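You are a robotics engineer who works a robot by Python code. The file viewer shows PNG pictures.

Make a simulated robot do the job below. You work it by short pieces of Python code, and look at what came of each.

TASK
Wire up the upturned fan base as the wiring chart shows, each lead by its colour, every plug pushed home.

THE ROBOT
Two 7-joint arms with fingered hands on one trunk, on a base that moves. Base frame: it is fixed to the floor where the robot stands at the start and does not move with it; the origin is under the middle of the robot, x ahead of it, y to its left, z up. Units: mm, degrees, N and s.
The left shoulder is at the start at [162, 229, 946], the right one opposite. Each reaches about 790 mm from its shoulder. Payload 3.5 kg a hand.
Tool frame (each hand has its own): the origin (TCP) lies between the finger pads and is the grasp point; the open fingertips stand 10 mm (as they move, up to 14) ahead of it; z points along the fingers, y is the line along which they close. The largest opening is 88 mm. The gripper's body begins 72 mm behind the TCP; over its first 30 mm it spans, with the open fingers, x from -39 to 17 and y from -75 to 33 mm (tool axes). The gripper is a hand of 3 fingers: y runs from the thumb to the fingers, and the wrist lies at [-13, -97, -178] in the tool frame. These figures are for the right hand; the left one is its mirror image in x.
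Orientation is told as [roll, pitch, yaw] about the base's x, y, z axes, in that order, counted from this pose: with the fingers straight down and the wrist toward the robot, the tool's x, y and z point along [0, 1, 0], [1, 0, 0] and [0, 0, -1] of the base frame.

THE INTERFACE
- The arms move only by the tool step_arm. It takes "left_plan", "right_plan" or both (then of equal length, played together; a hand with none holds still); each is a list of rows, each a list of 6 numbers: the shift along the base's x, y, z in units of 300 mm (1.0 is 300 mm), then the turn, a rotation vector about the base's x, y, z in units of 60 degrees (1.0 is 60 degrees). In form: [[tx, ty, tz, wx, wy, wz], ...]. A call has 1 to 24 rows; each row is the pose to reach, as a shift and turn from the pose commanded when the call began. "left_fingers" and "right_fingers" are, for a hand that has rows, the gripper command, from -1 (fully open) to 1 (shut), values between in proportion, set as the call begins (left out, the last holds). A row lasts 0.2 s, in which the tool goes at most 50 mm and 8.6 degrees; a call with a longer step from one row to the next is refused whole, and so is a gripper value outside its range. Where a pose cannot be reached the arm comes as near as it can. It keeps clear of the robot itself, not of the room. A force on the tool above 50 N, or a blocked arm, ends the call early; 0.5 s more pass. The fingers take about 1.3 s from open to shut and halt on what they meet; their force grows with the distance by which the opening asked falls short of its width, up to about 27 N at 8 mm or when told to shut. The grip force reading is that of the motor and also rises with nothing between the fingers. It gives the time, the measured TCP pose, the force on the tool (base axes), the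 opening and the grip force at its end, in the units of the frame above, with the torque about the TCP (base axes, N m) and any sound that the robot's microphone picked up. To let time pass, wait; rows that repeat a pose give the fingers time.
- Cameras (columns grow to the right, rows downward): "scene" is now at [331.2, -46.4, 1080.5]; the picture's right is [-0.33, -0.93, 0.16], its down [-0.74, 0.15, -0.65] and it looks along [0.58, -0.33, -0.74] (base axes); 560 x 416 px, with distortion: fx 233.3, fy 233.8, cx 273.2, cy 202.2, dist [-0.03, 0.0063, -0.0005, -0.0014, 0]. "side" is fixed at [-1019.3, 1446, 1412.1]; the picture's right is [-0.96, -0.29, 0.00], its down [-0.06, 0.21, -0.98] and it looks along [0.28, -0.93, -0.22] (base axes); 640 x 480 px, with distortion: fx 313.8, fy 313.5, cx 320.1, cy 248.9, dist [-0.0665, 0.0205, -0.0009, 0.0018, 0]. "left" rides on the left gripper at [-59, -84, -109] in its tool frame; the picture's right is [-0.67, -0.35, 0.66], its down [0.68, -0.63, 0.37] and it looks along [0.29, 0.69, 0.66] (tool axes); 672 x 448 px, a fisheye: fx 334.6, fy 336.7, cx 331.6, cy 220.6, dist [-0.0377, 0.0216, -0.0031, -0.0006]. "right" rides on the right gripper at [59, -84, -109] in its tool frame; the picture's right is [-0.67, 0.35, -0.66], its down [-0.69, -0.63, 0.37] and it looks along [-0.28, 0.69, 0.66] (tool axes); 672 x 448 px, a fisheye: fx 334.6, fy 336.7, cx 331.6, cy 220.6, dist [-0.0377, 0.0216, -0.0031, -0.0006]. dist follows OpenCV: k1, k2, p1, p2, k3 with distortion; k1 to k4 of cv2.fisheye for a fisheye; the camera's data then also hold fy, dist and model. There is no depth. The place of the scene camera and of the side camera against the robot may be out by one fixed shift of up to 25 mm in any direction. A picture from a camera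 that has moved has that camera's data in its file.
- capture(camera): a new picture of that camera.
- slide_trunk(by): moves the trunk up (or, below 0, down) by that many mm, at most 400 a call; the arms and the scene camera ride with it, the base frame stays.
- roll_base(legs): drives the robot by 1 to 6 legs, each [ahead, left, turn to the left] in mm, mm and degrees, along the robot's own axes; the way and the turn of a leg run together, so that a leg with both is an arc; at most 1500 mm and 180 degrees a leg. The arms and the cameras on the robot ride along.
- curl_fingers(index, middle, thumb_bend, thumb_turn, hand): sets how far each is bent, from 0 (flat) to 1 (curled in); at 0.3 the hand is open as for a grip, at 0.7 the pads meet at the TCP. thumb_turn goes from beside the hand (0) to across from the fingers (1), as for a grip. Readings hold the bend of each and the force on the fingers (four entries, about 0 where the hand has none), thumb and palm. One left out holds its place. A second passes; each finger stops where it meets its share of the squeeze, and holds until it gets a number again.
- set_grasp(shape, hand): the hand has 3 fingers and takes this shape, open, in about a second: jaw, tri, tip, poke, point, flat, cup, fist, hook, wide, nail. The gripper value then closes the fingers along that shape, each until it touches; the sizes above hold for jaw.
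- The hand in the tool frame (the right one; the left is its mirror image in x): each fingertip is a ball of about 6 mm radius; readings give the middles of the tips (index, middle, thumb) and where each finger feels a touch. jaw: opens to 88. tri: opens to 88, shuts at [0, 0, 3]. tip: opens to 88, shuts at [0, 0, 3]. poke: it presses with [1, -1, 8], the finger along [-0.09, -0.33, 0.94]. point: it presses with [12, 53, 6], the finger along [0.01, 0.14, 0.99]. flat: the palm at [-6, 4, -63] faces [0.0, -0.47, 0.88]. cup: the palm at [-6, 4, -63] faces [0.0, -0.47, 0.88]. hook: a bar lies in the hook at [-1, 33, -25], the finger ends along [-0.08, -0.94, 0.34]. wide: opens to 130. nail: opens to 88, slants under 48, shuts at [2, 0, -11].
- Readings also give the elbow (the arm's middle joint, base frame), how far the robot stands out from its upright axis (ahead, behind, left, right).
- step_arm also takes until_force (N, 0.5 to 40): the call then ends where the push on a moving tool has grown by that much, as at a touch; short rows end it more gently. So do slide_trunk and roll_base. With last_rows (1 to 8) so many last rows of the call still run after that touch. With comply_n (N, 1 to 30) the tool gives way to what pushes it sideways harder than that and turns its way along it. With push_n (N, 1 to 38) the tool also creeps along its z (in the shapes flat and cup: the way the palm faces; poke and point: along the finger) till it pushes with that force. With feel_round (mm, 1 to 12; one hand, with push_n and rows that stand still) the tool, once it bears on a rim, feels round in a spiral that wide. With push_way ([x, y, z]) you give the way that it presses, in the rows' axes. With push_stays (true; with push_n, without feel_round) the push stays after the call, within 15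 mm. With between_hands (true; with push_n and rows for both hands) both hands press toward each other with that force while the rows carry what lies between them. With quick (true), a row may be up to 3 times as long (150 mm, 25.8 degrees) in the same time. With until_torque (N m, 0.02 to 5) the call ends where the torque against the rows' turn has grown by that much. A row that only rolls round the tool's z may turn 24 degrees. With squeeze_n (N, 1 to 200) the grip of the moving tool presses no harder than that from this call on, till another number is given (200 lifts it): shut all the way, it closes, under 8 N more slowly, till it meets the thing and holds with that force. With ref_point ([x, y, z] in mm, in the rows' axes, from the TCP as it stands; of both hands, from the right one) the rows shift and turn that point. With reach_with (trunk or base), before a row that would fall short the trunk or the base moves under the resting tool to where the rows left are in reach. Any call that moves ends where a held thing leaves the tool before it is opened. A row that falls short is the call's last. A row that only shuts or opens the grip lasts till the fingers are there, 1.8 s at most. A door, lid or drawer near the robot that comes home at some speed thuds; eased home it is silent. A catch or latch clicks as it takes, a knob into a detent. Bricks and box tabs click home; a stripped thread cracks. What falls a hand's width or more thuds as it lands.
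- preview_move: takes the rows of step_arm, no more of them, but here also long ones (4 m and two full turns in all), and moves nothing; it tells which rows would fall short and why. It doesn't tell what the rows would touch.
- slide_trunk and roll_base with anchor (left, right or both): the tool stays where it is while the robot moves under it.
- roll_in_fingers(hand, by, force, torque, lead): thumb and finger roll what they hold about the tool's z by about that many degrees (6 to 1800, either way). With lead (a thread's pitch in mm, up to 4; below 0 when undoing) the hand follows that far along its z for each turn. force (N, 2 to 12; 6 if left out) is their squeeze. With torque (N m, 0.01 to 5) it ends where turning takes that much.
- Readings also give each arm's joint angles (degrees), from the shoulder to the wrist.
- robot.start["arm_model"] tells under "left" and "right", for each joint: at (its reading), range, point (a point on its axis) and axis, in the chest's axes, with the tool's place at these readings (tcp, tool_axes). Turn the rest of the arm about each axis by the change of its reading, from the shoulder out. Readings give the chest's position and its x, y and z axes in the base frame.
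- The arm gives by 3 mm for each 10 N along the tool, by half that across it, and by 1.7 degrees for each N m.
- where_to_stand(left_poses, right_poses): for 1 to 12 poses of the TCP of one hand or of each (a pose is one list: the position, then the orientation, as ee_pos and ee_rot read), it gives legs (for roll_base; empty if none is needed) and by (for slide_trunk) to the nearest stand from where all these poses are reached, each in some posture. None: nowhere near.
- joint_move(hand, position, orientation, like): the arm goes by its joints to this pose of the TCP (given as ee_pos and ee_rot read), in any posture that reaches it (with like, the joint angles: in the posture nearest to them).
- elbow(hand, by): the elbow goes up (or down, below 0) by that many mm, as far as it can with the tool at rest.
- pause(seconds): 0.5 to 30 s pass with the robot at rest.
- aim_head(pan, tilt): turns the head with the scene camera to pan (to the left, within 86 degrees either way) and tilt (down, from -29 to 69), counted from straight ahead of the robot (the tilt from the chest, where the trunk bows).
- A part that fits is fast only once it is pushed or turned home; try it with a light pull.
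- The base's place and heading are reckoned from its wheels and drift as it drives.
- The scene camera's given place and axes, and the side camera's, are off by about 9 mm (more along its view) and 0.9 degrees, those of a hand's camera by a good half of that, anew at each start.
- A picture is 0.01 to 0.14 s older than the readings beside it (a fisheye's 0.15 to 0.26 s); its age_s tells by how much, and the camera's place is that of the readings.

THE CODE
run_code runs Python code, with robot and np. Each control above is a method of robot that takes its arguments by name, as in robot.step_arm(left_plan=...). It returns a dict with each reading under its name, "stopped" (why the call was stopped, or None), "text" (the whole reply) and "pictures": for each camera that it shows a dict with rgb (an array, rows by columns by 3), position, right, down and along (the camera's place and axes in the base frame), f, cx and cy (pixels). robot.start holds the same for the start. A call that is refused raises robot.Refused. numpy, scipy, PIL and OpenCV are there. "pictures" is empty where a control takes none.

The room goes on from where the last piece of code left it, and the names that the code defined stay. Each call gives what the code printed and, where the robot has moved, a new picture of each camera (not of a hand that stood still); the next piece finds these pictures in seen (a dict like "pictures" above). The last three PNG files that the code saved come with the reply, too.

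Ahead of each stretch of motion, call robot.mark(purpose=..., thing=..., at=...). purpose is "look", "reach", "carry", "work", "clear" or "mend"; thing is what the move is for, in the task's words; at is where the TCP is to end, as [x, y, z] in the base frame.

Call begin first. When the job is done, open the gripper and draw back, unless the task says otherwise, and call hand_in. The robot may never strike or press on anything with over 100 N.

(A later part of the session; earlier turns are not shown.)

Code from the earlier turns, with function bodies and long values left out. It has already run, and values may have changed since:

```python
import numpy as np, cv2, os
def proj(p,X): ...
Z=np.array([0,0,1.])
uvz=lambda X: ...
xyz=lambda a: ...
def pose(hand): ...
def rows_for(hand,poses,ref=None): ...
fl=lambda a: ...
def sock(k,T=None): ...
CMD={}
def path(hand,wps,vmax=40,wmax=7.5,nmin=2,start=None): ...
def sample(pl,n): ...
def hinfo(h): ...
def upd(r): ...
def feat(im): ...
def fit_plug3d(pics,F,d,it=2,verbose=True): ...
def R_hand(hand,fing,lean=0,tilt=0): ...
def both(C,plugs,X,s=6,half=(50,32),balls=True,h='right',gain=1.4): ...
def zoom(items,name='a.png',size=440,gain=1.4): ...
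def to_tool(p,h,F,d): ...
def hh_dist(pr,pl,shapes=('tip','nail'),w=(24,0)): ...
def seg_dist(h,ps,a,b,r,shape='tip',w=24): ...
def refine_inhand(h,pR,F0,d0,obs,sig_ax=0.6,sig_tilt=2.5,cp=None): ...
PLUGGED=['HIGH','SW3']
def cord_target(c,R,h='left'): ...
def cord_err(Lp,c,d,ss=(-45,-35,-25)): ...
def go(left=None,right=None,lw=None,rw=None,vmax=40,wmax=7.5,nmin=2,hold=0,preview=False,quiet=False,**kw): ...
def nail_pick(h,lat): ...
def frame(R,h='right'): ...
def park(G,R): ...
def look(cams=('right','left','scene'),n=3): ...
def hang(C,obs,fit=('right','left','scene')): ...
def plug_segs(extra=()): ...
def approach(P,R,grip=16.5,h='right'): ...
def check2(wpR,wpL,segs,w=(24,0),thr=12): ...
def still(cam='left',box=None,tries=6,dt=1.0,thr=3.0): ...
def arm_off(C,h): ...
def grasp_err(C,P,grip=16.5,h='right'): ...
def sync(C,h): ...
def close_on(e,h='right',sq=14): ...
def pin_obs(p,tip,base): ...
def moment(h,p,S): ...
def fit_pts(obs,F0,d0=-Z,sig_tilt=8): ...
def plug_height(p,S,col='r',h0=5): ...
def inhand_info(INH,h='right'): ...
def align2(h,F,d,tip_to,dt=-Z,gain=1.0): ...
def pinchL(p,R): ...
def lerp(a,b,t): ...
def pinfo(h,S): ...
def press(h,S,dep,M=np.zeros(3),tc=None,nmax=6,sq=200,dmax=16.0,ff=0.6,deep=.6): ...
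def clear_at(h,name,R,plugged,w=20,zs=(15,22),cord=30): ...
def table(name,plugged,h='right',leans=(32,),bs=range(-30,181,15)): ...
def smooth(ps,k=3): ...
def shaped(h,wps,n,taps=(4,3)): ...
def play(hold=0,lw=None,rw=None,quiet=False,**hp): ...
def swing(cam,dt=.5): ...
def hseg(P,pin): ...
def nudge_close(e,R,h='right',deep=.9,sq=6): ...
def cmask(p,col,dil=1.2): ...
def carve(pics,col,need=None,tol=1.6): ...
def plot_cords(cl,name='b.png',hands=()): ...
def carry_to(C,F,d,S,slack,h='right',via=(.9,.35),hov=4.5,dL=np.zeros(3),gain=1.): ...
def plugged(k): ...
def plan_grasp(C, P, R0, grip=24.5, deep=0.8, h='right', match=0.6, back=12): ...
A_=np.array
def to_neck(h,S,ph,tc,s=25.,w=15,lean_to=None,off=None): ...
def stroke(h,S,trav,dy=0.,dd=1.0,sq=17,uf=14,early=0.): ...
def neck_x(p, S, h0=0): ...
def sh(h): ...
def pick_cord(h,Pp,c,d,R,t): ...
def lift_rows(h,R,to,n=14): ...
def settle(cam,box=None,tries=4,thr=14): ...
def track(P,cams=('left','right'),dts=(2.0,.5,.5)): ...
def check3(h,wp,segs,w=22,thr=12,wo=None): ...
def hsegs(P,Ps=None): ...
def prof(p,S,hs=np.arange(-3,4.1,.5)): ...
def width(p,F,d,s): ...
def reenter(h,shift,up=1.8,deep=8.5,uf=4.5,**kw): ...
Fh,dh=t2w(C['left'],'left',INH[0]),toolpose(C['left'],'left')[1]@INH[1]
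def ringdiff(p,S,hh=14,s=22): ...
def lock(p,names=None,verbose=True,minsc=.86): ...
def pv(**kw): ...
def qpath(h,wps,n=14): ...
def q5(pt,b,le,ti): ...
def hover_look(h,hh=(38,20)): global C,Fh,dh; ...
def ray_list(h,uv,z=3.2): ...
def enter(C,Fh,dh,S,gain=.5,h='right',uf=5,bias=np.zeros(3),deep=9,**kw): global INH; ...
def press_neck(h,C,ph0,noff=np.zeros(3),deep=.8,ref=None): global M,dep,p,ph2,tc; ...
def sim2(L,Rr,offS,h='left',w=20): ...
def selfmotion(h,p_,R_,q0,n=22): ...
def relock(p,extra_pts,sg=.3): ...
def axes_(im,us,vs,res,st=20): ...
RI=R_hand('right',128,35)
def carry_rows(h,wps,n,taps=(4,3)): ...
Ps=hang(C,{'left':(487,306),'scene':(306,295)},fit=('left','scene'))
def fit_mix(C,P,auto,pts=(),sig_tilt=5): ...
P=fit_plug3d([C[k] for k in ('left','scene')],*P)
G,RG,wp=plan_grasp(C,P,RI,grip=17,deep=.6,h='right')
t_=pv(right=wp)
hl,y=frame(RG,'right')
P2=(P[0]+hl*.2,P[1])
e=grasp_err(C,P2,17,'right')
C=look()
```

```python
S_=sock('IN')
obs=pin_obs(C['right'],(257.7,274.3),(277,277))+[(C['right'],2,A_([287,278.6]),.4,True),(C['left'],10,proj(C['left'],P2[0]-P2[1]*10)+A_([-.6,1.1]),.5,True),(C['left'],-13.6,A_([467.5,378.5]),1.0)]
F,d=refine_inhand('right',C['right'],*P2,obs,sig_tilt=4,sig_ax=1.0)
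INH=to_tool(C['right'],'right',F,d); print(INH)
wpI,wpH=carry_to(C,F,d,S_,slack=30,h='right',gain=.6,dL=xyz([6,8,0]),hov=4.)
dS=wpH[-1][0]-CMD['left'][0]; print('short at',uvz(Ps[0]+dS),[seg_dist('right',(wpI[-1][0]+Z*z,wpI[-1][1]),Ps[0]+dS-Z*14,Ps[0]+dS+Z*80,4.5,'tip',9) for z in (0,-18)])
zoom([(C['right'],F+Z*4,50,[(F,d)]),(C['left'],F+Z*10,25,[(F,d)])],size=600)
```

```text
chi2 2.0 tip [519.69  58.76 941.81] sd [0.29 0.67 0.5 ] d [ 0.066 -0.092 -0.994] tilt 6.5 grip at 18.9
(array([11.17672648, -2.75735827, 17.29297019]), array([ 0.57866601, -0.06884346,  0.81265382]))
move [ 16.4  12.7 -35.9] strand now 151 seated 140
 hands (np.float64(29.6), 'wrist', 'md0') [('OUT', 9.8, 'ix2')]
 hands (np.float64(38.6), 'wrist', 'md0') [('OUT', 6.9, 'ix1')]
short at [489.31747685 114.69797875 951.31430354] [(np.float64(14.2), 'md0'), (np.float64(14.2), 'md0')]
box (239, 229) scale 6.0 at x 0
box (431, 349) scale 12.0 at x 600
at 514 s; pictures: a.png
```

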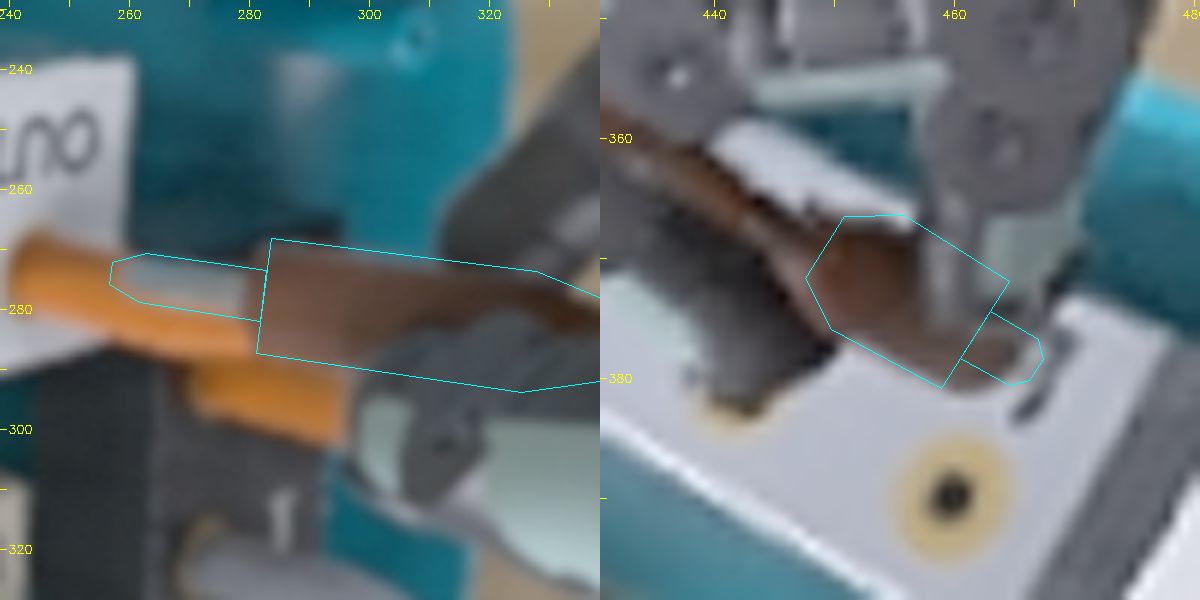

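```python
wpI,wpH=carry_to(C,F,d,S_,slack=30,h='right',gain=.7,dL=xyz([6,8,0]),hov=4.)
robot.mark(purpose='carry',thing='first plug of the brown lead to IN',at=fl(wpI[-1][0]))
r=go(right=wpI,left=wpH,vmax=15,hold=3); hinfo('right')
hover_look('right')
```

```text
move [ 16.7  12.4 -35.9] strand now 151 seated 140
 hands (np.float64(30.9), 'wrist', 'md0') [('OUT', 10.1, 'ix2')]
 hands (np.float64(39.9), 'wrist', 'md0') [('OUT', 7.0, 'ix1')]
left uvz [ 518.8   93.1 1057.9] rot [-0.2, -14.0, -143.0] F [ 0.2 -0.1 -1. ] w 0.0 gf 4.8 q [  71.   16.  -16.  105.  148. -132.   20.] el [503. 359. 986.]
right uvz [530.9  73.5 940. ] rot [-35.6, -1.8, 105.0] F [ 0.1 -0.6 -0.4] w 5.1 gf 5.9 q [ 56.  55. -39. 131. 109. -70. -44.] el [ 433. -322. 1003.]
{'grip_width': 5.1, 'grip_force': 5.9, 'finger forces': [4.8, 0.1, 0.1, 0.0, 4.9, 0.0], 'fingertips': [[0.8, 6.9, 2.1], [-7.1, -1.3, -48.9], [-0.3, -9.3, 1.8]], 'touch': [[-0.6, 2.9, 3.7], None, [-0.2, -5.1, 2.5]]}
lock right 6 rms 0.08 [ 0.56  0.36  0.83 -0.04  0.1   0.01]
lock left 3 rms 0.06 [-0.51 -0.44 -0.68 -0.02 -0.02  0.01]
lock scene 2 rms 0.64 [ 1.82  1.16  1.6  -0.04  0.14  0.05]
tip [-0.7  0.1  4.4] hole px {'right': array([249.6, 274. ]), 'left': array([453.1, 364.7]), 'scene': array([310.8, 291.5])}
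box (240, 239) scale 6.84 at x 0
box (428, 341) scale 13.0 at x 520
box (297, 275) scale 18.57 at x 1040
at 517 s; pictures: scene, right, left, side, a.png
```

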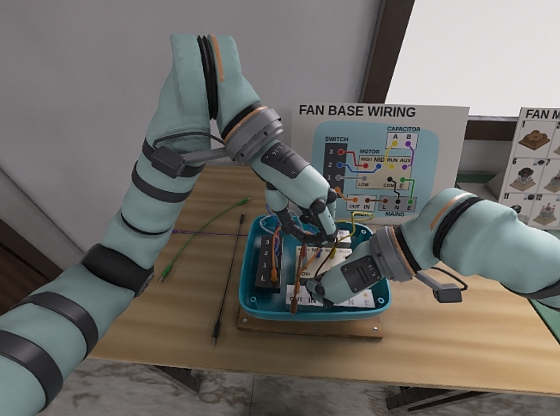

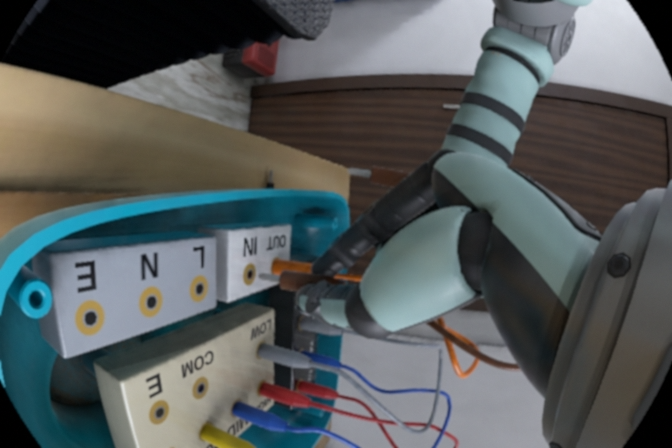

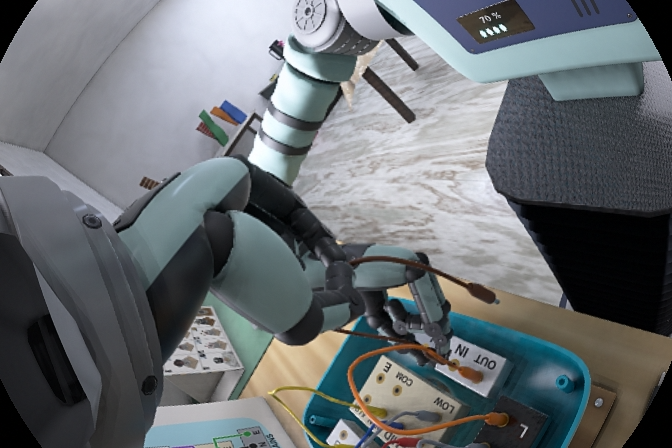

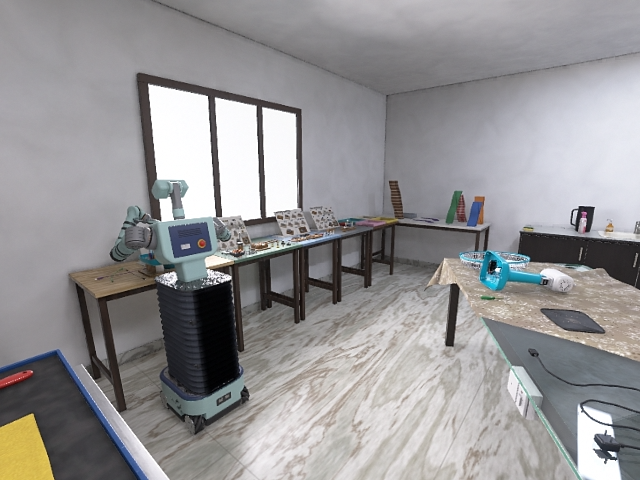

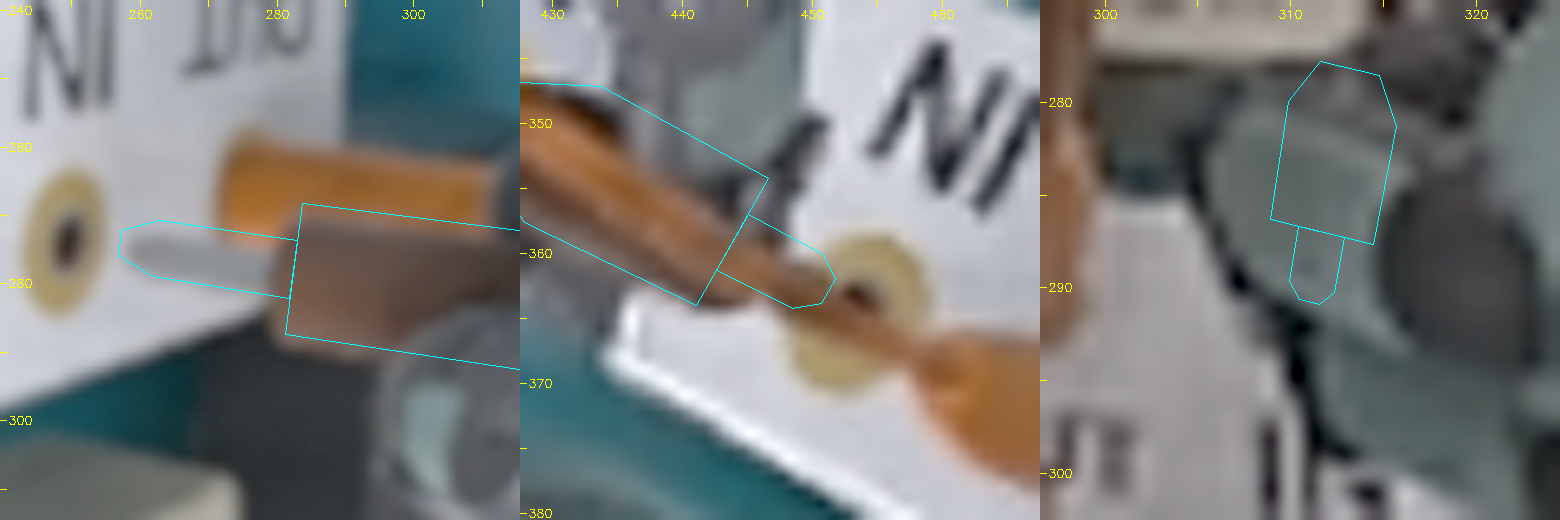

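```python
ray_list('right',(257.9,274.8),z=4.4)
obs=pin_obs(C['right'],(257.9,274.8),(277,278.2))+[(C['right'],2,A_([287,280.2]),.4,True),(C['left'],3,proj(C['left'],Fh-dh*3)+A_([-.1,.15]),.45,True)]
F,d=refine_inhand('right',C['right'],Fh,dh,obs,sig_tilt=2.5,sig_ax=.7)
print(uvz(F+14*d-S_),to_tool(C['right'],'right',F,d))
zoom([(C['left'],F-Z*2,16,[]),(C['left'],F-Z*2,16,[(F,d)])],size=640,gain=1.5)
```

```text
-3 [-0.9 -1.6  6. ] [449.  361.6] [312.2 290.5]
-2 [-0.7 -0.8  5.5] [449.8 362.3] [311.6 290.5]
-1 [-0.4 -0.   4.9] [450.7 363. ] [311.1 290.4]
0 [-0.2  0.8  4.4] [451.5 363.8] [310.6 290.4]
1 [0.  1.6 3.9] [452.4 364.5] [310.  290.4]
2 [0.2 2.5 3.3] [453.2 365.3] [309.5 290.4]
chi2 4.2 tip [534.35  73.1  906.27] sd [0.31 0.88 0.55] d [ 0.014 -0.031 -0.999] tilt 1.9 grip at 18.6
[-0.39406775 -0.3107778   4.6557105 ] (array([10.87383307, -3.3338936 , 17.12238308]), array([ 0.58746955, -0.06366602,  0.80673798]))
box (428, 343) scale 20.0 at x 0
box (428, 343) scale 20.0 at x 640
at 517 s; pictures: a.png
```

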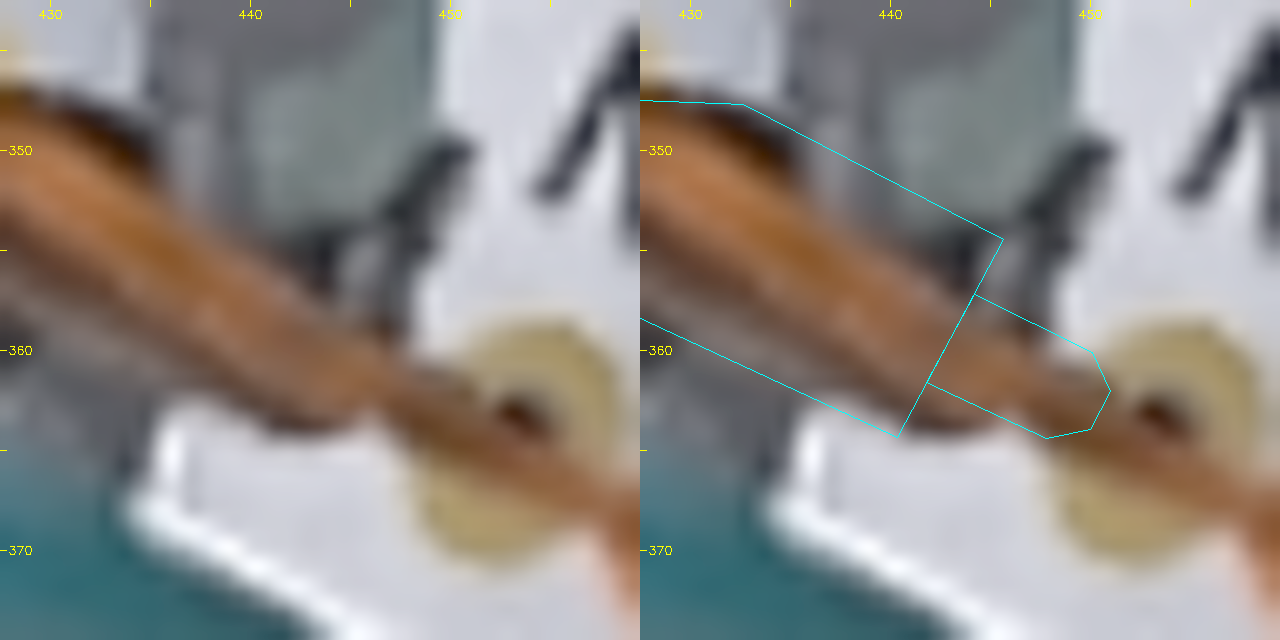

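```python
robot.mark(purpose='work',thing='brown lead plug into IN',at=fl(S_+Z*25))
p,dep,M,ph,tc=enter(C,F,d,S_,h='right',gain=.4,uf=4.5,deep=8.8)
zoom([(p,S_+Z*12,45,[(S_+Z*(14-dep),-Z)])],size=600)
```

```text
right uvz [532.9  71.6 926.8] rot [-35.8, -2.3, 105.0] F [0.1 1.  2.7] w 6.1 gf 6.1 q [ 54.  55. -39. 130. 108. -69. -46.] el [ 428. -326.  993.]
{'grip_width': 6.1, 'grip_force': 6.1, 'finger forces': [5.5, 0.0, 0.0, 0.1, 5.1, 0.0], 'fingertips': [[0.8, 6.9, 2.1], [-6.6, -0.4, -50.0], [-0.3, -9.3, 1.8]], 'touch': [[1.1, 4.3, 2.9], None, [0.2, -6.3, 2.2]]}
   depth 8.3 ph 6.0 TC deep -0.1 y 1.4 | tips deep -0.8 y 0.2 z 24.3 dz 0.2 | F deep 0.7 y 0.7 | M deep 41 y 35
box (250, 234) scale 6.67 at x 0
at 519 s; pictures: scene, right, side, a.png
```

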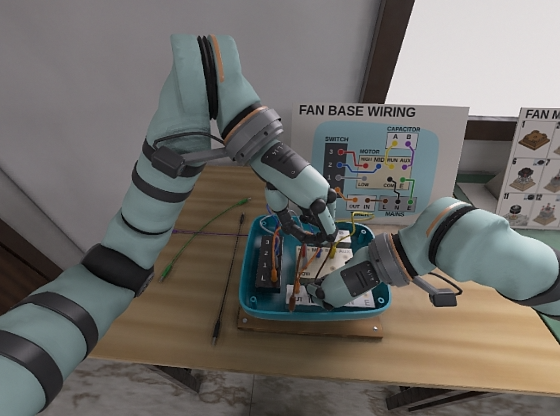

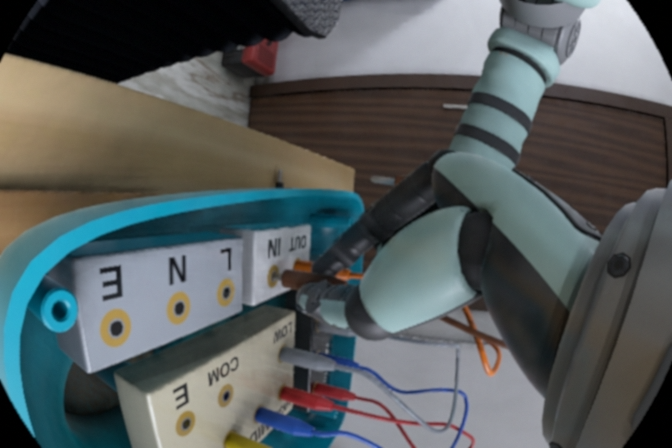

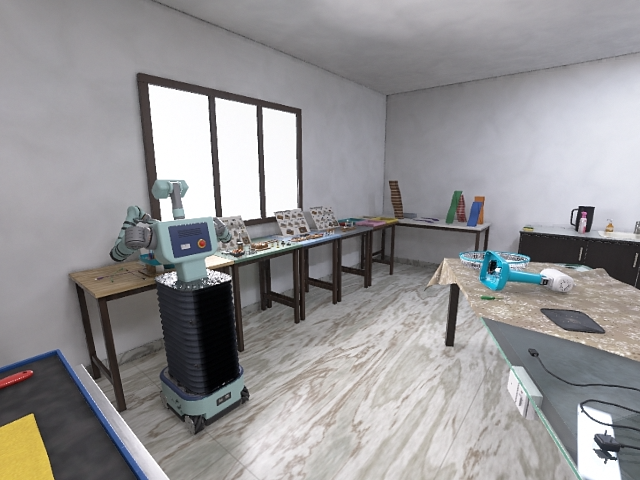

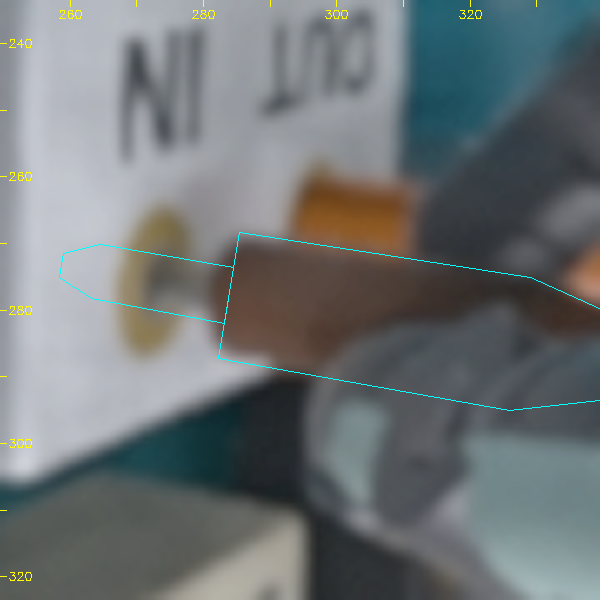

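```python
C=to_neck('right',S_,6.0,tc)
both(C,[(S_+Z*6,-Z)],S_+Z*24,h='right',half=(55,32))
```

```text
right uvz [534.3  72.7 933. ] rot [-35.8, -2.2, 105.1] F [-0.1  0.2  0.1] w 14.9 gf 0.0 q [ 55.  55. -39. 130. 109. -69. -46.] el [ 429. -324.  998.]
lock right 5 rms 0.10 [ 0.95 -0.61  0.59  0.13  0.03 -0.02]
lock left 3 rms 0.06 [-0.49 -0.41 -0.79 -0.02 -0.02  0.01]
err lean 0.8 fingers -1.2 up 0.5 tips [ 0.4 -0.5  2.8]
at 521 s; pictures: scene, right, side, a.png
```

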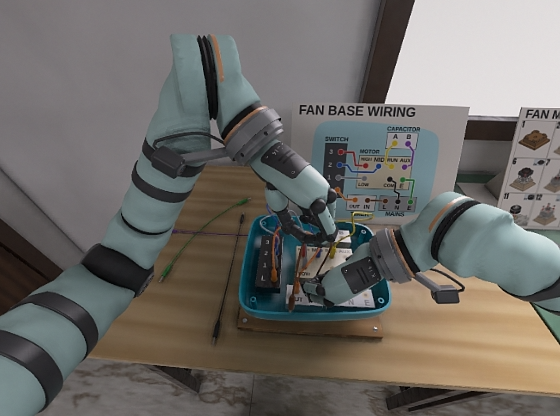

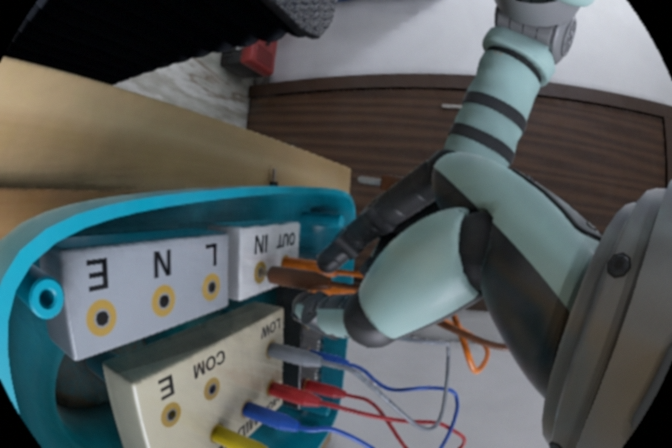

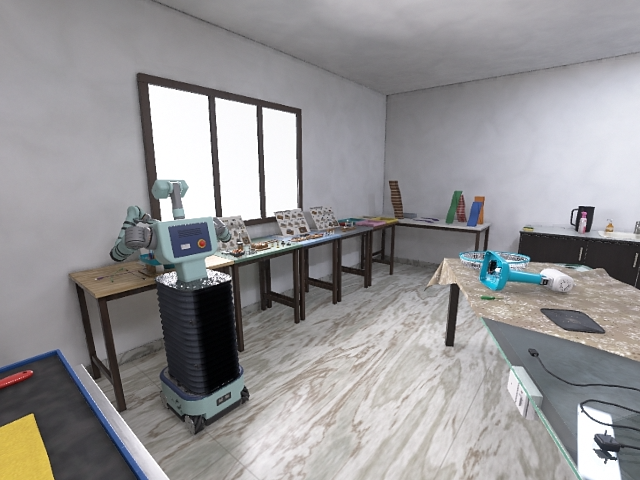

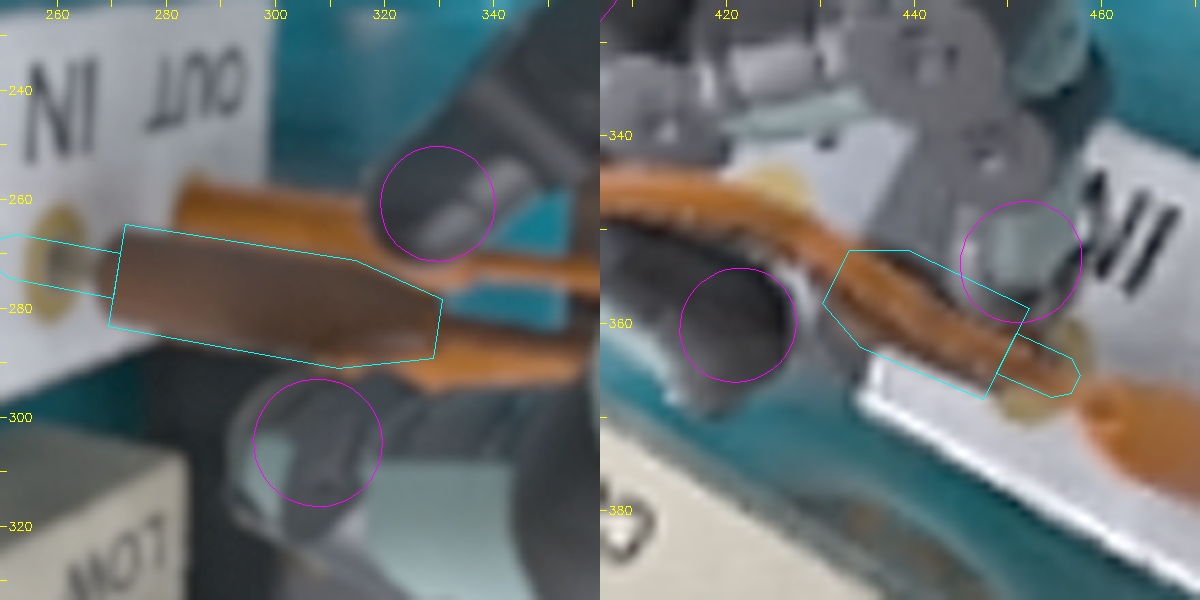

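```python
press_neck('right',C,6.0,deep=.9,ref='OUT')
```

```text
err lean 0.8 fingers -1.2 up 0.5 tips [ 0.4 -0.5  2.8]
{'grip_width': 0.2, 'grip_force': 6.1, 'finger forces': [7.7, 0.0, 0.1, 0.0, 7.0, 0.0], 'fingertips': [[1.3, 5.9, 3.6], [-7.0, -3.3, -44.9], [0.1, -8.9, 2.7]], 'touch': [[2.2, 2.5, 4.3], None, [0.9, -4.3, 4.7]]}
   depth 0.6 ph 5.7 TC deep 0.6 y 1.5 | tips deep 0.3 y -0.0 z 30.8 dz 0.9 | F deep 0.2 y -0.0 | M deep -0 y 1
 [535.9  74.5 924.1] F [-0.1  0.5 11. ] [17.1, 0.0, 0.0, 0.0, 17.2, 0.0] [[0.9, 3.5, 2.7], None, [-1.7, -5.1, 2.3]] 523.7
   depth 10.0 ph -0.3 TC deep 2.0 y 2.3 | tips deep 2.5 y 1.3 z 22.4 dz 2.9 | F deep 0.2 y 0.5 | M deep 4 y -42
[(-1.5, (153, 153, 153)), (-1.0, (138, 134, 125)), (-0.5, (115, 106, 89)), (0.0, (92, 78, 57)), (0.5, (72, 56, 35)), (1.0, (60, 43, 26)), (1.5, (59, 39, 27)), (2.0, (61, 41, 30)), (2.5, (64, 44, 33))]
[(-1.5, (121, 115, 114)), (-1.0, (114, 102, 96)), (-0.5, (103, 82, 70)), (0.0, (95, 65, 44)), (0.5, (96, 57, 27)), (1.0, (101, 55, 21)), (1.5, (106, 56, 19)), (2.0, (107, 56, 18)), (2.5, (108, 57, 17))]
box (253, 229) scale 6.0 at x 0
box (258, 253) scale 13.64 at x 600
at 524 s; pictures: scene, right, side, a.png
```

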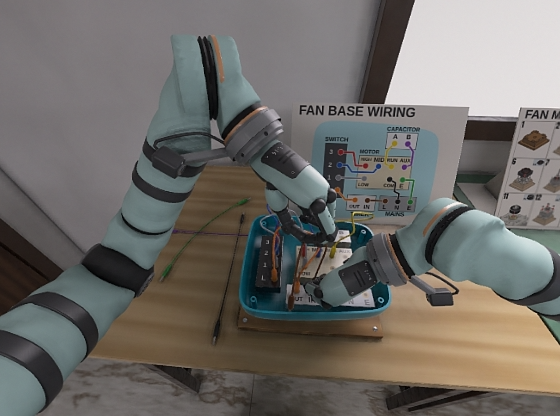

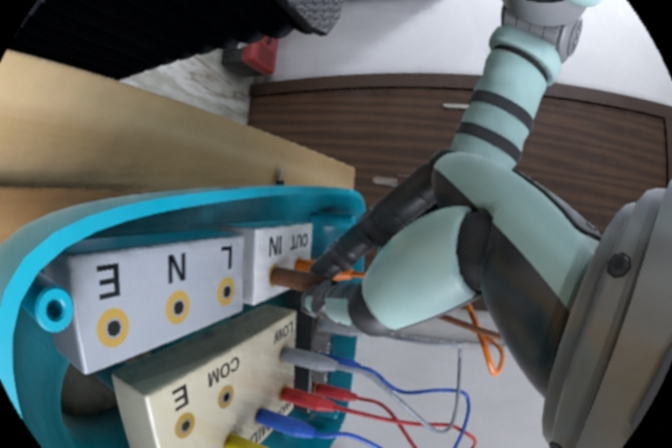

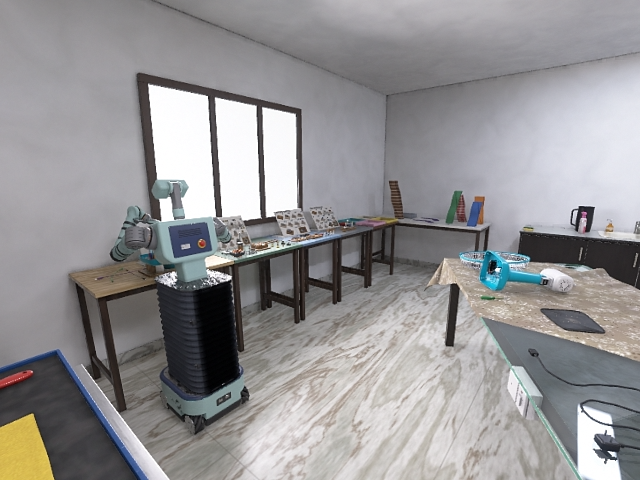

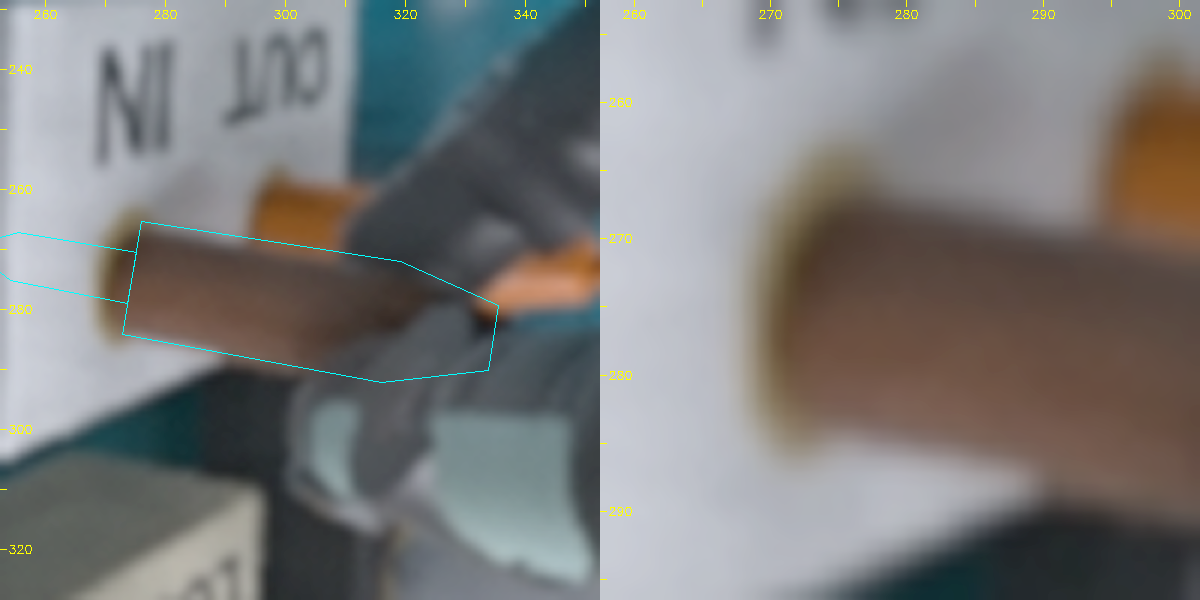

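```python
plugged('IN'); C=look(('left','scene'))
Ps=hang(C,{'left':(483,293),'scene':(294.5,304)},fit=('left','scene'))
pH,RHc=pose('left'); offS=RHc.T@(Ps[0]-pH); print(uvz(Ps[0]-pH))
S_=sock('L'); table('L',PLUGGED,'right',leans=(35,),bs=range(105,151,9))
RI=R_hand('right',125,35); RH=R_hand('left',-108,0,14)
Fw=xyz([531,34,946]); pHw=Fw-RH@offS; print('holder',uvz(pHw))
Gw=Fw+Z*17; wait=Gw-RI[:,2]*66-RI[:,1]*20; print('wait',uvz(wait))
p0,R0=pose('right'); CMD['right']=(p0,R0); hl,y=frame(R0,'right')
wr=[(p0+Z*9+hl*8,R0),(p0+Z*30+hl*26-y*10,R0),(wait,RI)]
Rr=[(p0,R0)]*2+sample(path('right',wr),9)
L=[CMD['left']]*4+shaped('left',[(xyz([528,55,1057]),R_hand('left',-116,0,14)),(pHw,RH)],9)
Rr+=[Rr[-1]]*(len(L)-len(Rr))
sim2(L,Rr,offS,'right')
print('strand',np.linalg.norm(pHw+Z*11-sock('IN')-Z*30),np.linalg.norm(pH+Z*11-sock('IN')-Z*30))
print('grasp hh',hh_dist((Gw,RI),(pHw,RH),('tip','nail'),(22,0)))
print(robot.preview_move(left_plan=rows_for('left',L,CMD['left']),right_plan=rows_for('right',Rr,CMD['right']))['text'][:150])
for o in qpath('right',wr,3): print(o)
```

```text
lock left 4 rms 0.06 [-0.58 -0.52 -0.59 -0.03 -0.04 -0.01]
lock scene 0 rms 0.00 [ 1.07  0.8   0.48 -0.04  0.08  0.01]
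F [480.  103.4 959.6] d [-0.202 -0.504 -0.84 ] tilt 32.9
[-38.29037877  10.07221412 -98.29351353]
L right 35 [(105, 6.1), (114, 9.3), (123, 12.9), (132, 16.6), (141, 19.4), (150, 21.5)]
holder [ 570.23248174   32.24511361 1044.42230517]
wait [ 511.46167224   -4.09637616 1017.06403492]
[536.  75. 924.] [482. 104. 960.] hh 41.0 short (np.float64(12.0), 'ix0') [('OUT', 3.5, 'ix2'), ('IN', 3.6, 'th2')]
[536.  75. 924.] [482. 104. 960.] hh 41.0 short (np.float64(12.0), 'ix0') [('OUT', 3.5, 'ix2'), ('IN', 3.6, 'th2')]
[533.  72. 928.] [482. 104. 960.] hh 40.5 short (np.float64(10.5), 'ix0') [('IN', 3.2, 'th2')]
[528.  63. 940.] [482. 104. 960.] hh 43.5 short (np.float64(12.3), 'ix0') []
[523.  53. 952.] [482. 103. 960.] hh 49.0 short (np.float64(18.7), 'ix0') []
[520.  42. 964.] [483. 102. 960.] hh 45.5 short (np.float64(26.2), 'ix0') []
[518.  31. 976.] [483.  98. 959.] hh 42.4 short (np.float64(31.9), 'ix0') []
[516.  21. 988.] [485.  91. 959.] hh 39.2 short (np.float64(35.2), 'ix0') []
[ 514.   10. 1001.] [488.  82. 958.] hh 34.9 short (np.float64(36.2), 'md0') []
[ 5.120e+02 -1.000e+00  1.013e+03] [492.  72. 957.] hh 33.7 short (np.float64(36.6), 'md0') []
[ 511.   -4. 1017.] [498.  63. 956.] hh 33.3 short (np.float64(31.4), 'md0') []
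[ 511.   -4. 1017.] [505.  54. 954.] hh 34.7 short (np.float64(25.7), 'md0') []
[ 511.   -4. 1017.] [513.  47. 951.] hh 39.0 short (np.float64(24.2), 'md0') []
[ 511.   -4. 1017.] [521.  41. 949.] hh 44.4 short (np.float64(24.7), 'ix1') []
[ 511.   -4. 1017.] [526.  37. 947.] hh 45.0 short (np.float64(25.4), 'ix2') []
[ 511.   -4. 1017.] [529.  35. 946.] hh 45.6 short (np.float64(25.8), 'ix2') []
[ 511.   -4. 1017.] [531.  34. 946.] hh 45.9 short (np.float64(26.1), 'ix2') []
[ 511.   -4. 1017.] [531.  34. 946.] hh 46.0 short (np.float64(26.1), 'ix2') []
strand 135.21151905684815 139.69455121133893
grasp hh (np.float64(15.4), 'wrist', 'ix0')
every row is in reach
left fingertips at the last pose, as now bent (base frame): [[533.0, -191.0, 1056.0], [551.0, -186.0, 1092.0], [540.0, -184.0, 1
(array([527.,  61., 942.]), array([ 55.,  58., -37., 131., 112., -69., -47.]), np.float64(0.0))
(array([514.,  12., 998.]), array([ 56.,  70., -28., 136., 126., -70., -46.]), np.float64(0.0))
(array([ 511.,   -4., 1017.]), array([ 56.,  75., -24., 136., 132., -71., -46.]), np.float64(0.0))
at 524 s; pictures: scene, side
```

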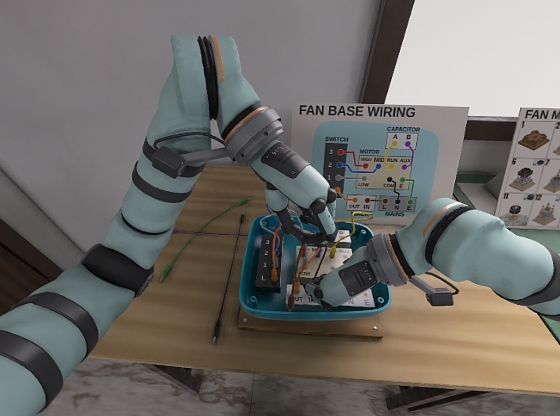

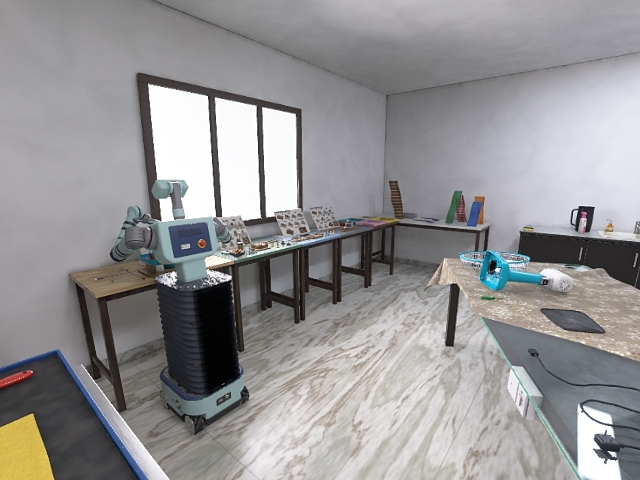

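```python
offS=RHc.T@xyz([-29.3,20.1,-109.7]); pHw=Fw-RH@offS; print('holder',uvz(pHw))
L=[CMD['left']]*4+shaped('left',[(xyz([528,52,1057]),R_hand('left',-116,0,14)),(pHw,RH)],9)
sim2(L[4::2],Rr[4::2],offS,'right')
print('strand',np.linalg.norm(pHw+Z*11-sock('IN')-Z*30),'grasp hh',hh_dist((Gw,RI),(pHw,RH),('tip','nail'),(22,0)))
t_=robot.preview_move(left_plan=rows_for('left',L,CMD['left']),right_plan=rows_for('right',Rr,CMD['right']))['text'][:60]; print(t_); assert 'every row' in t_
assert min(hh_dist(a,b,('tip','nail'),(20,0))[0] for a,b in zip(Rr,L))>20
robot.mark(purpose='reach',thing='second plug of the brown lead',at=fl(wait))
r=play(left=L,right=Rr,rw=20,squeeze_n=6)
upd(robot.pause(seconds=3.0))
C=look()
zoom([(C['right'],Fw+Z*15,60,[(Fw,-Z)]),(C['left'],Fw+Z*15,40,[(Fw,-Z)]),(C['scene'],Fw+Z*15,30,[(Fw,-Z)])])
```

```text
holder [ 563.49658975   20.57351062 1055.81935639]
[523.  53. 952.] [491. 113. 948.] hh 49.0 short (np.float64(26.9), 'ix0') []
[518.  31. 976.] [492. 108. 948.] hh 42.3 short (np.float64(41.3), 'md0') []
[ 514.   10. 1001.] [496.  91. 948.] hh 34.2 short (np.float64(45.6), 'md0') []
[ 511.   -4. 1017.] [504.  70. 947.] hh 30.1 short (np.float64(41.2), 'md0') []
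[ 511.   -4. 1017.] [516.  51. 947.] hh 33.3 short (np.float64(30.3), 'md0') []
[ 511.   -4. 1017.] [527.  38. 946.] hh 39.5 short (np.float64(26.8), 'ix2') []
[ 511.   -4. 1017.] [531.  34. 946.] hh 39.9 short (np.float64(26.1), 'ix2') []
strand 147.9818921978472 grasp hh (np.float64(3.6), 'wrist', 'ix0')
every row is in reach
left fingertips at the last pose, as n
left 18 max step 11 mm 1.8 deg
right 18 max step 16 mm 0.8 deg
left uvz [ 562.4   20.9 1057.6] rot [-0.3, -13.9, -131.4] F [ 0.2  0.3 -0.4] w 0.0 gf 5.3 q [  77.   12.  -21.   94.  126. -118.   13.] el [ 512.  321. 1005.]
right uvz [ 511.8   -6.  1013.2] rot [-34.6, 0.0, 101.8] F [-0.9 -0.2 -0.3] w 19.0 gf 0.1 q [ 55.  76. -24. 138. 131. -70. -46.] el [ 383. -387. 1082.]
lock right 7 rms 0.04 [ 0.81 -0.7   1.64  0.07  0.04  0.01]
lock left 4 rms 0.05 [ 0.28 -0.56 -1.2  -0.02  0.01 -0.01]
lock scene 5 rms 0.11 [ 1.07  0.72  0.21 -0.03  0.06  0.  ]
box (211, 223) scale 3.67 at x 0
box (445, 266) scale 5.5 at x 440
box (312, 247) scale 7.33 at x 880
at 533 s; pictures: scene, right, left, side, a.png
```

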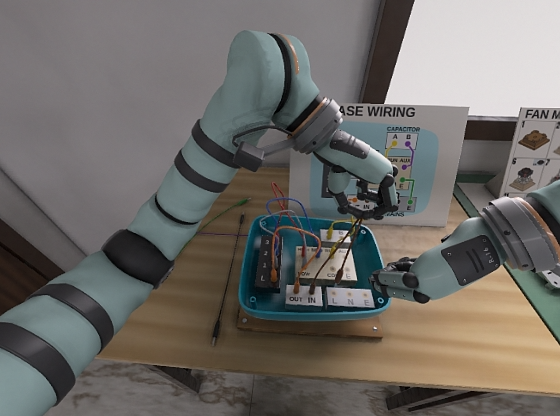

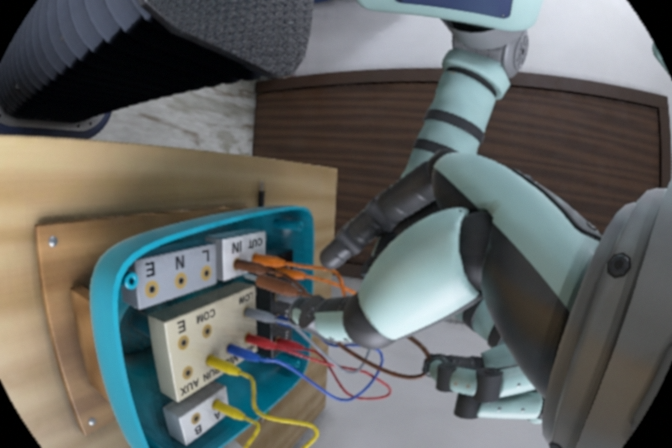

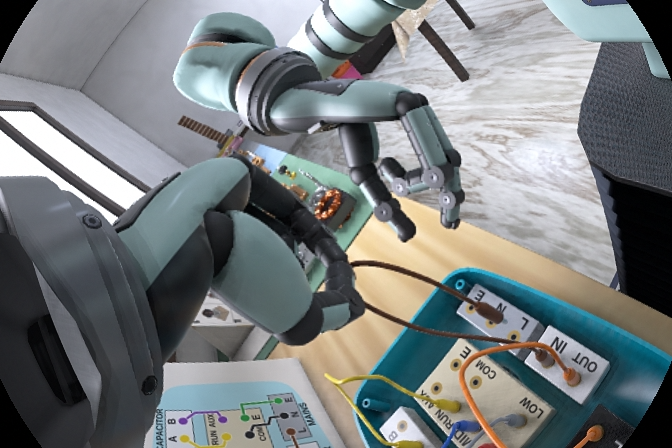

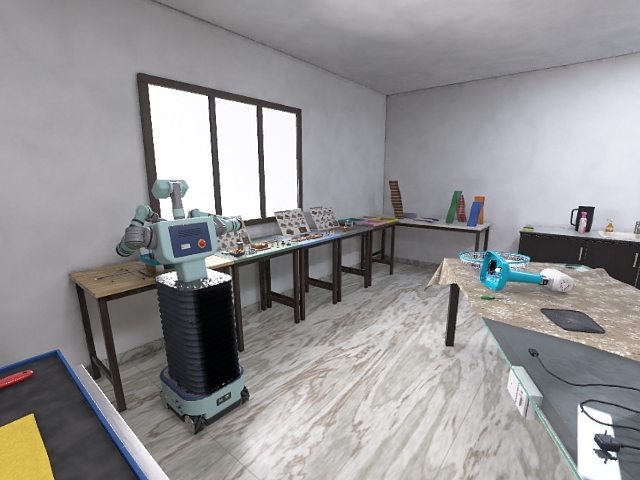

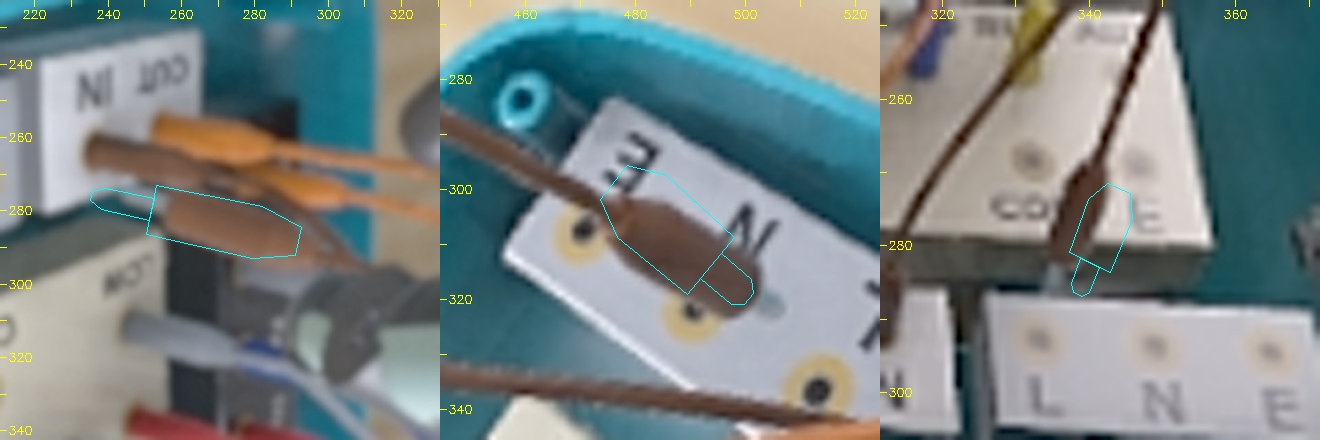

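```python
P=hang(C,{'right':(274,285),'left':(489,312),'scene':(338.5,276)},fit=('left','scene'))
pH,RHc=CMD['left']; pin_=pH+RHc@A_([-2,0,-11.]); Gw=P[0]+Z*17
for ti in (14,22,28):
    Rh=R_hand('left',-108,0,ti); ph_=pin_-Rh@A_([-2,0,-11.])
    for le in (35,38):
        print(ti,le,[(b,float(hh_dist((Gw,R_hand('right',b,le)),(ph_,Rh),('tip','nail'),(20,0))[0])) for b in (105,115,125,135,145,155)])
zoom([(C['right'],P[0]+Z*12,40,[P]),(C['left'],P[0]+Z*12,25,[P]),(C['scene'],P[0]+Z*12,22,[P])])
```

```text
F [531.9  38.8 947.9] d [-0.074  0.008 -0.997] tilt 4.3
14 35 [(105, 15.8), (115, 7.3), (125, -0.9), (135, -8.3), (145, -14.4), (155, -20.4)]
14 38 [(105, 21.9), (115, 13.5), (125, 5.4), (135, -2.1), (145, -8.3), (155, -14.2)]
22 35 [(105, 18.5), (115, 10.5), (125, 2.8), (135, -4.3), (145, -10.2), (155, -17.0)]
22 38 [(105, 24.8), (115, 16.8), (125, 9.1), (135, 2.0), (145, -4.0), (155, -10.7)]
28 35 [(105, 20.9), (115, 13.3), (125, 5.9), (135, -1.0), (145, -6.7), (155, -14.0)]
28 38 [(105, 27.2), (115, 19.6), (125, 12.2), (135, 5.4), (145, -0.5), (155, -7.6)]
box (233, 243) scale 5.5 at x 0
box (465, 286) scale 8.8 at x 440
box (316, 255) scale 10.0 at x 880
at 533 s; pictures: a.png
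```

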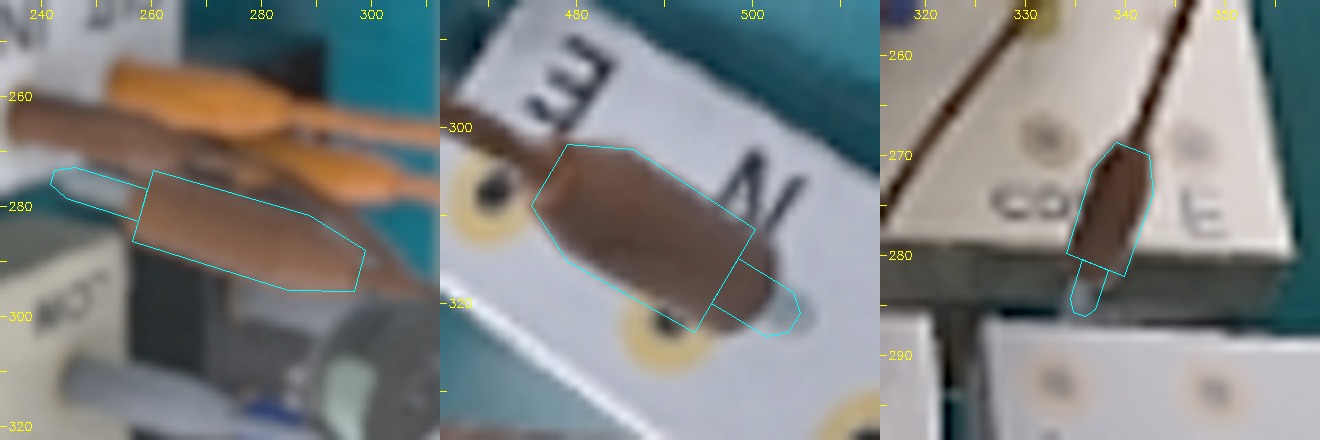

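```python
offS=RHc.T@(P[0]-pH)
for bh in (-108,-95,-85,-75,-60):
    Rh=R_hand('left',bh,0,18); ph_=P[0]-Rh@offS; ph_[2]=pH[2]
    print(bh,uvz(ph_).round(),[(b,float(hh_dist((Gw,R_hand('right',b,35)),(ph_,Rh),('tip','nail'),(20,0))[0])) for b in (105,115,125,135,145,155)])
```

```text
-108 [ 566.   28. 1056.] [(105, 22.7), (115, 15.4), (125, 8.2), (135, 1.4), (145, -4.5), (155, -10.8)]
-95 [ 567.   36. 1056.] [(105, 32.1), (115, 24.9), (125, 17.6), (135, 10.3), (145, 3.4), (155, -2.9)]
-85 [ 567.   42. 1056.] [(105, 38.9), (115, 32.1), (125, 24.9), (135, 17.6), (145, 10.3), (155, 3.4)]
-75 [ 566.   48. 1056.] [(105, 45.3), (115, 38.9), (125, 32.1), (135, 24.9), (145, 17.6), (155, 10.3)]
-60 [ 563.   57. 1056.] [(105, 46.9), (115, 48.3), (125, 42.2), (135, 35.5), (145, 28.5), (155, 21.3)]
at 533 s; pictures: none, as the robot has not moved
```

```python
RH=R_hand('left',-85,0,16); pHw=P[0]-xyz([1,2,0])-RH@offS; pHw[2]=pH[2]; print(uvz(pHw))
rows,ok=carry_rows('left',[(pHw,RH)],4); assert ok
robot.mark(purpose='carry',thing='second plug of the brown lead to L',at=fl(pHw))
r=play(left=rows); upd(robot.pause(seconds=1.5))
C=look(); P=fit_plug3d([C[k] for k in ('left','scene')],*P,it=3)
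upd(robot.pause(seconds=.5)); C=look(); P=fit_plug3d([C[k] for k in ('left','scene')],*P)
zoom([(C['right'],P[0]+Z*12,40,[P]),(C['left'],P[0]+Z*12,25,[P]),(C['scene'],P[0]+Z*12,22,[P])])
```

```text
[ 566.79538192   36.1245884  1055.81935639]
every row is in reach
left 9 max step 4 mm 5.3 deg
left uvz [ 565.1   37.5 1057. ] rot [0.0, -15.9, -108.2] F [-0.3  0.1 -0.2] w 0.0 gf 5.6 q [  71.   16.  -21.  110.  107. -109.   32.] el [502. 357. 983.]
lock right 7 rms 0.04 [ 0.74 -0.62  1.61  0.07  0.04  0.  ]
lock left 3 rms 0.07 [ 0.42 -0.3  -2.42 -0.04  0.02  0.04]
lock scene 5 rms 0.11 [ 1.05  0.78  0.45 -0.03  0.07  0.01]
F [530.9  37.5 946. ] d [-0.075 -0.065 -0.995] tilt 5.7
lock right 7 rms 0.04 [ 0.74 -0.63  1.61  0.07  0.04 -0.  ]
lock left 3 rms 0.07 [ 0.43 -0.29 -2.39 -0.04  0.02  0.04]
lock scene 5 rms 0.11 [ 1.06  0.78  0.42 -0.02  0.07  0.01]
F [530.9  37.5 946. ] d [-0.07  -0.065 -0.995] tilt 5.5
box (230, 241) scale 5.5 at x 0
box (466, 286) scale 8.8 at x 440
box (317, 256) scale 10.0 at x 880
at 537 s; pictures: scene, left, side, a.png
```

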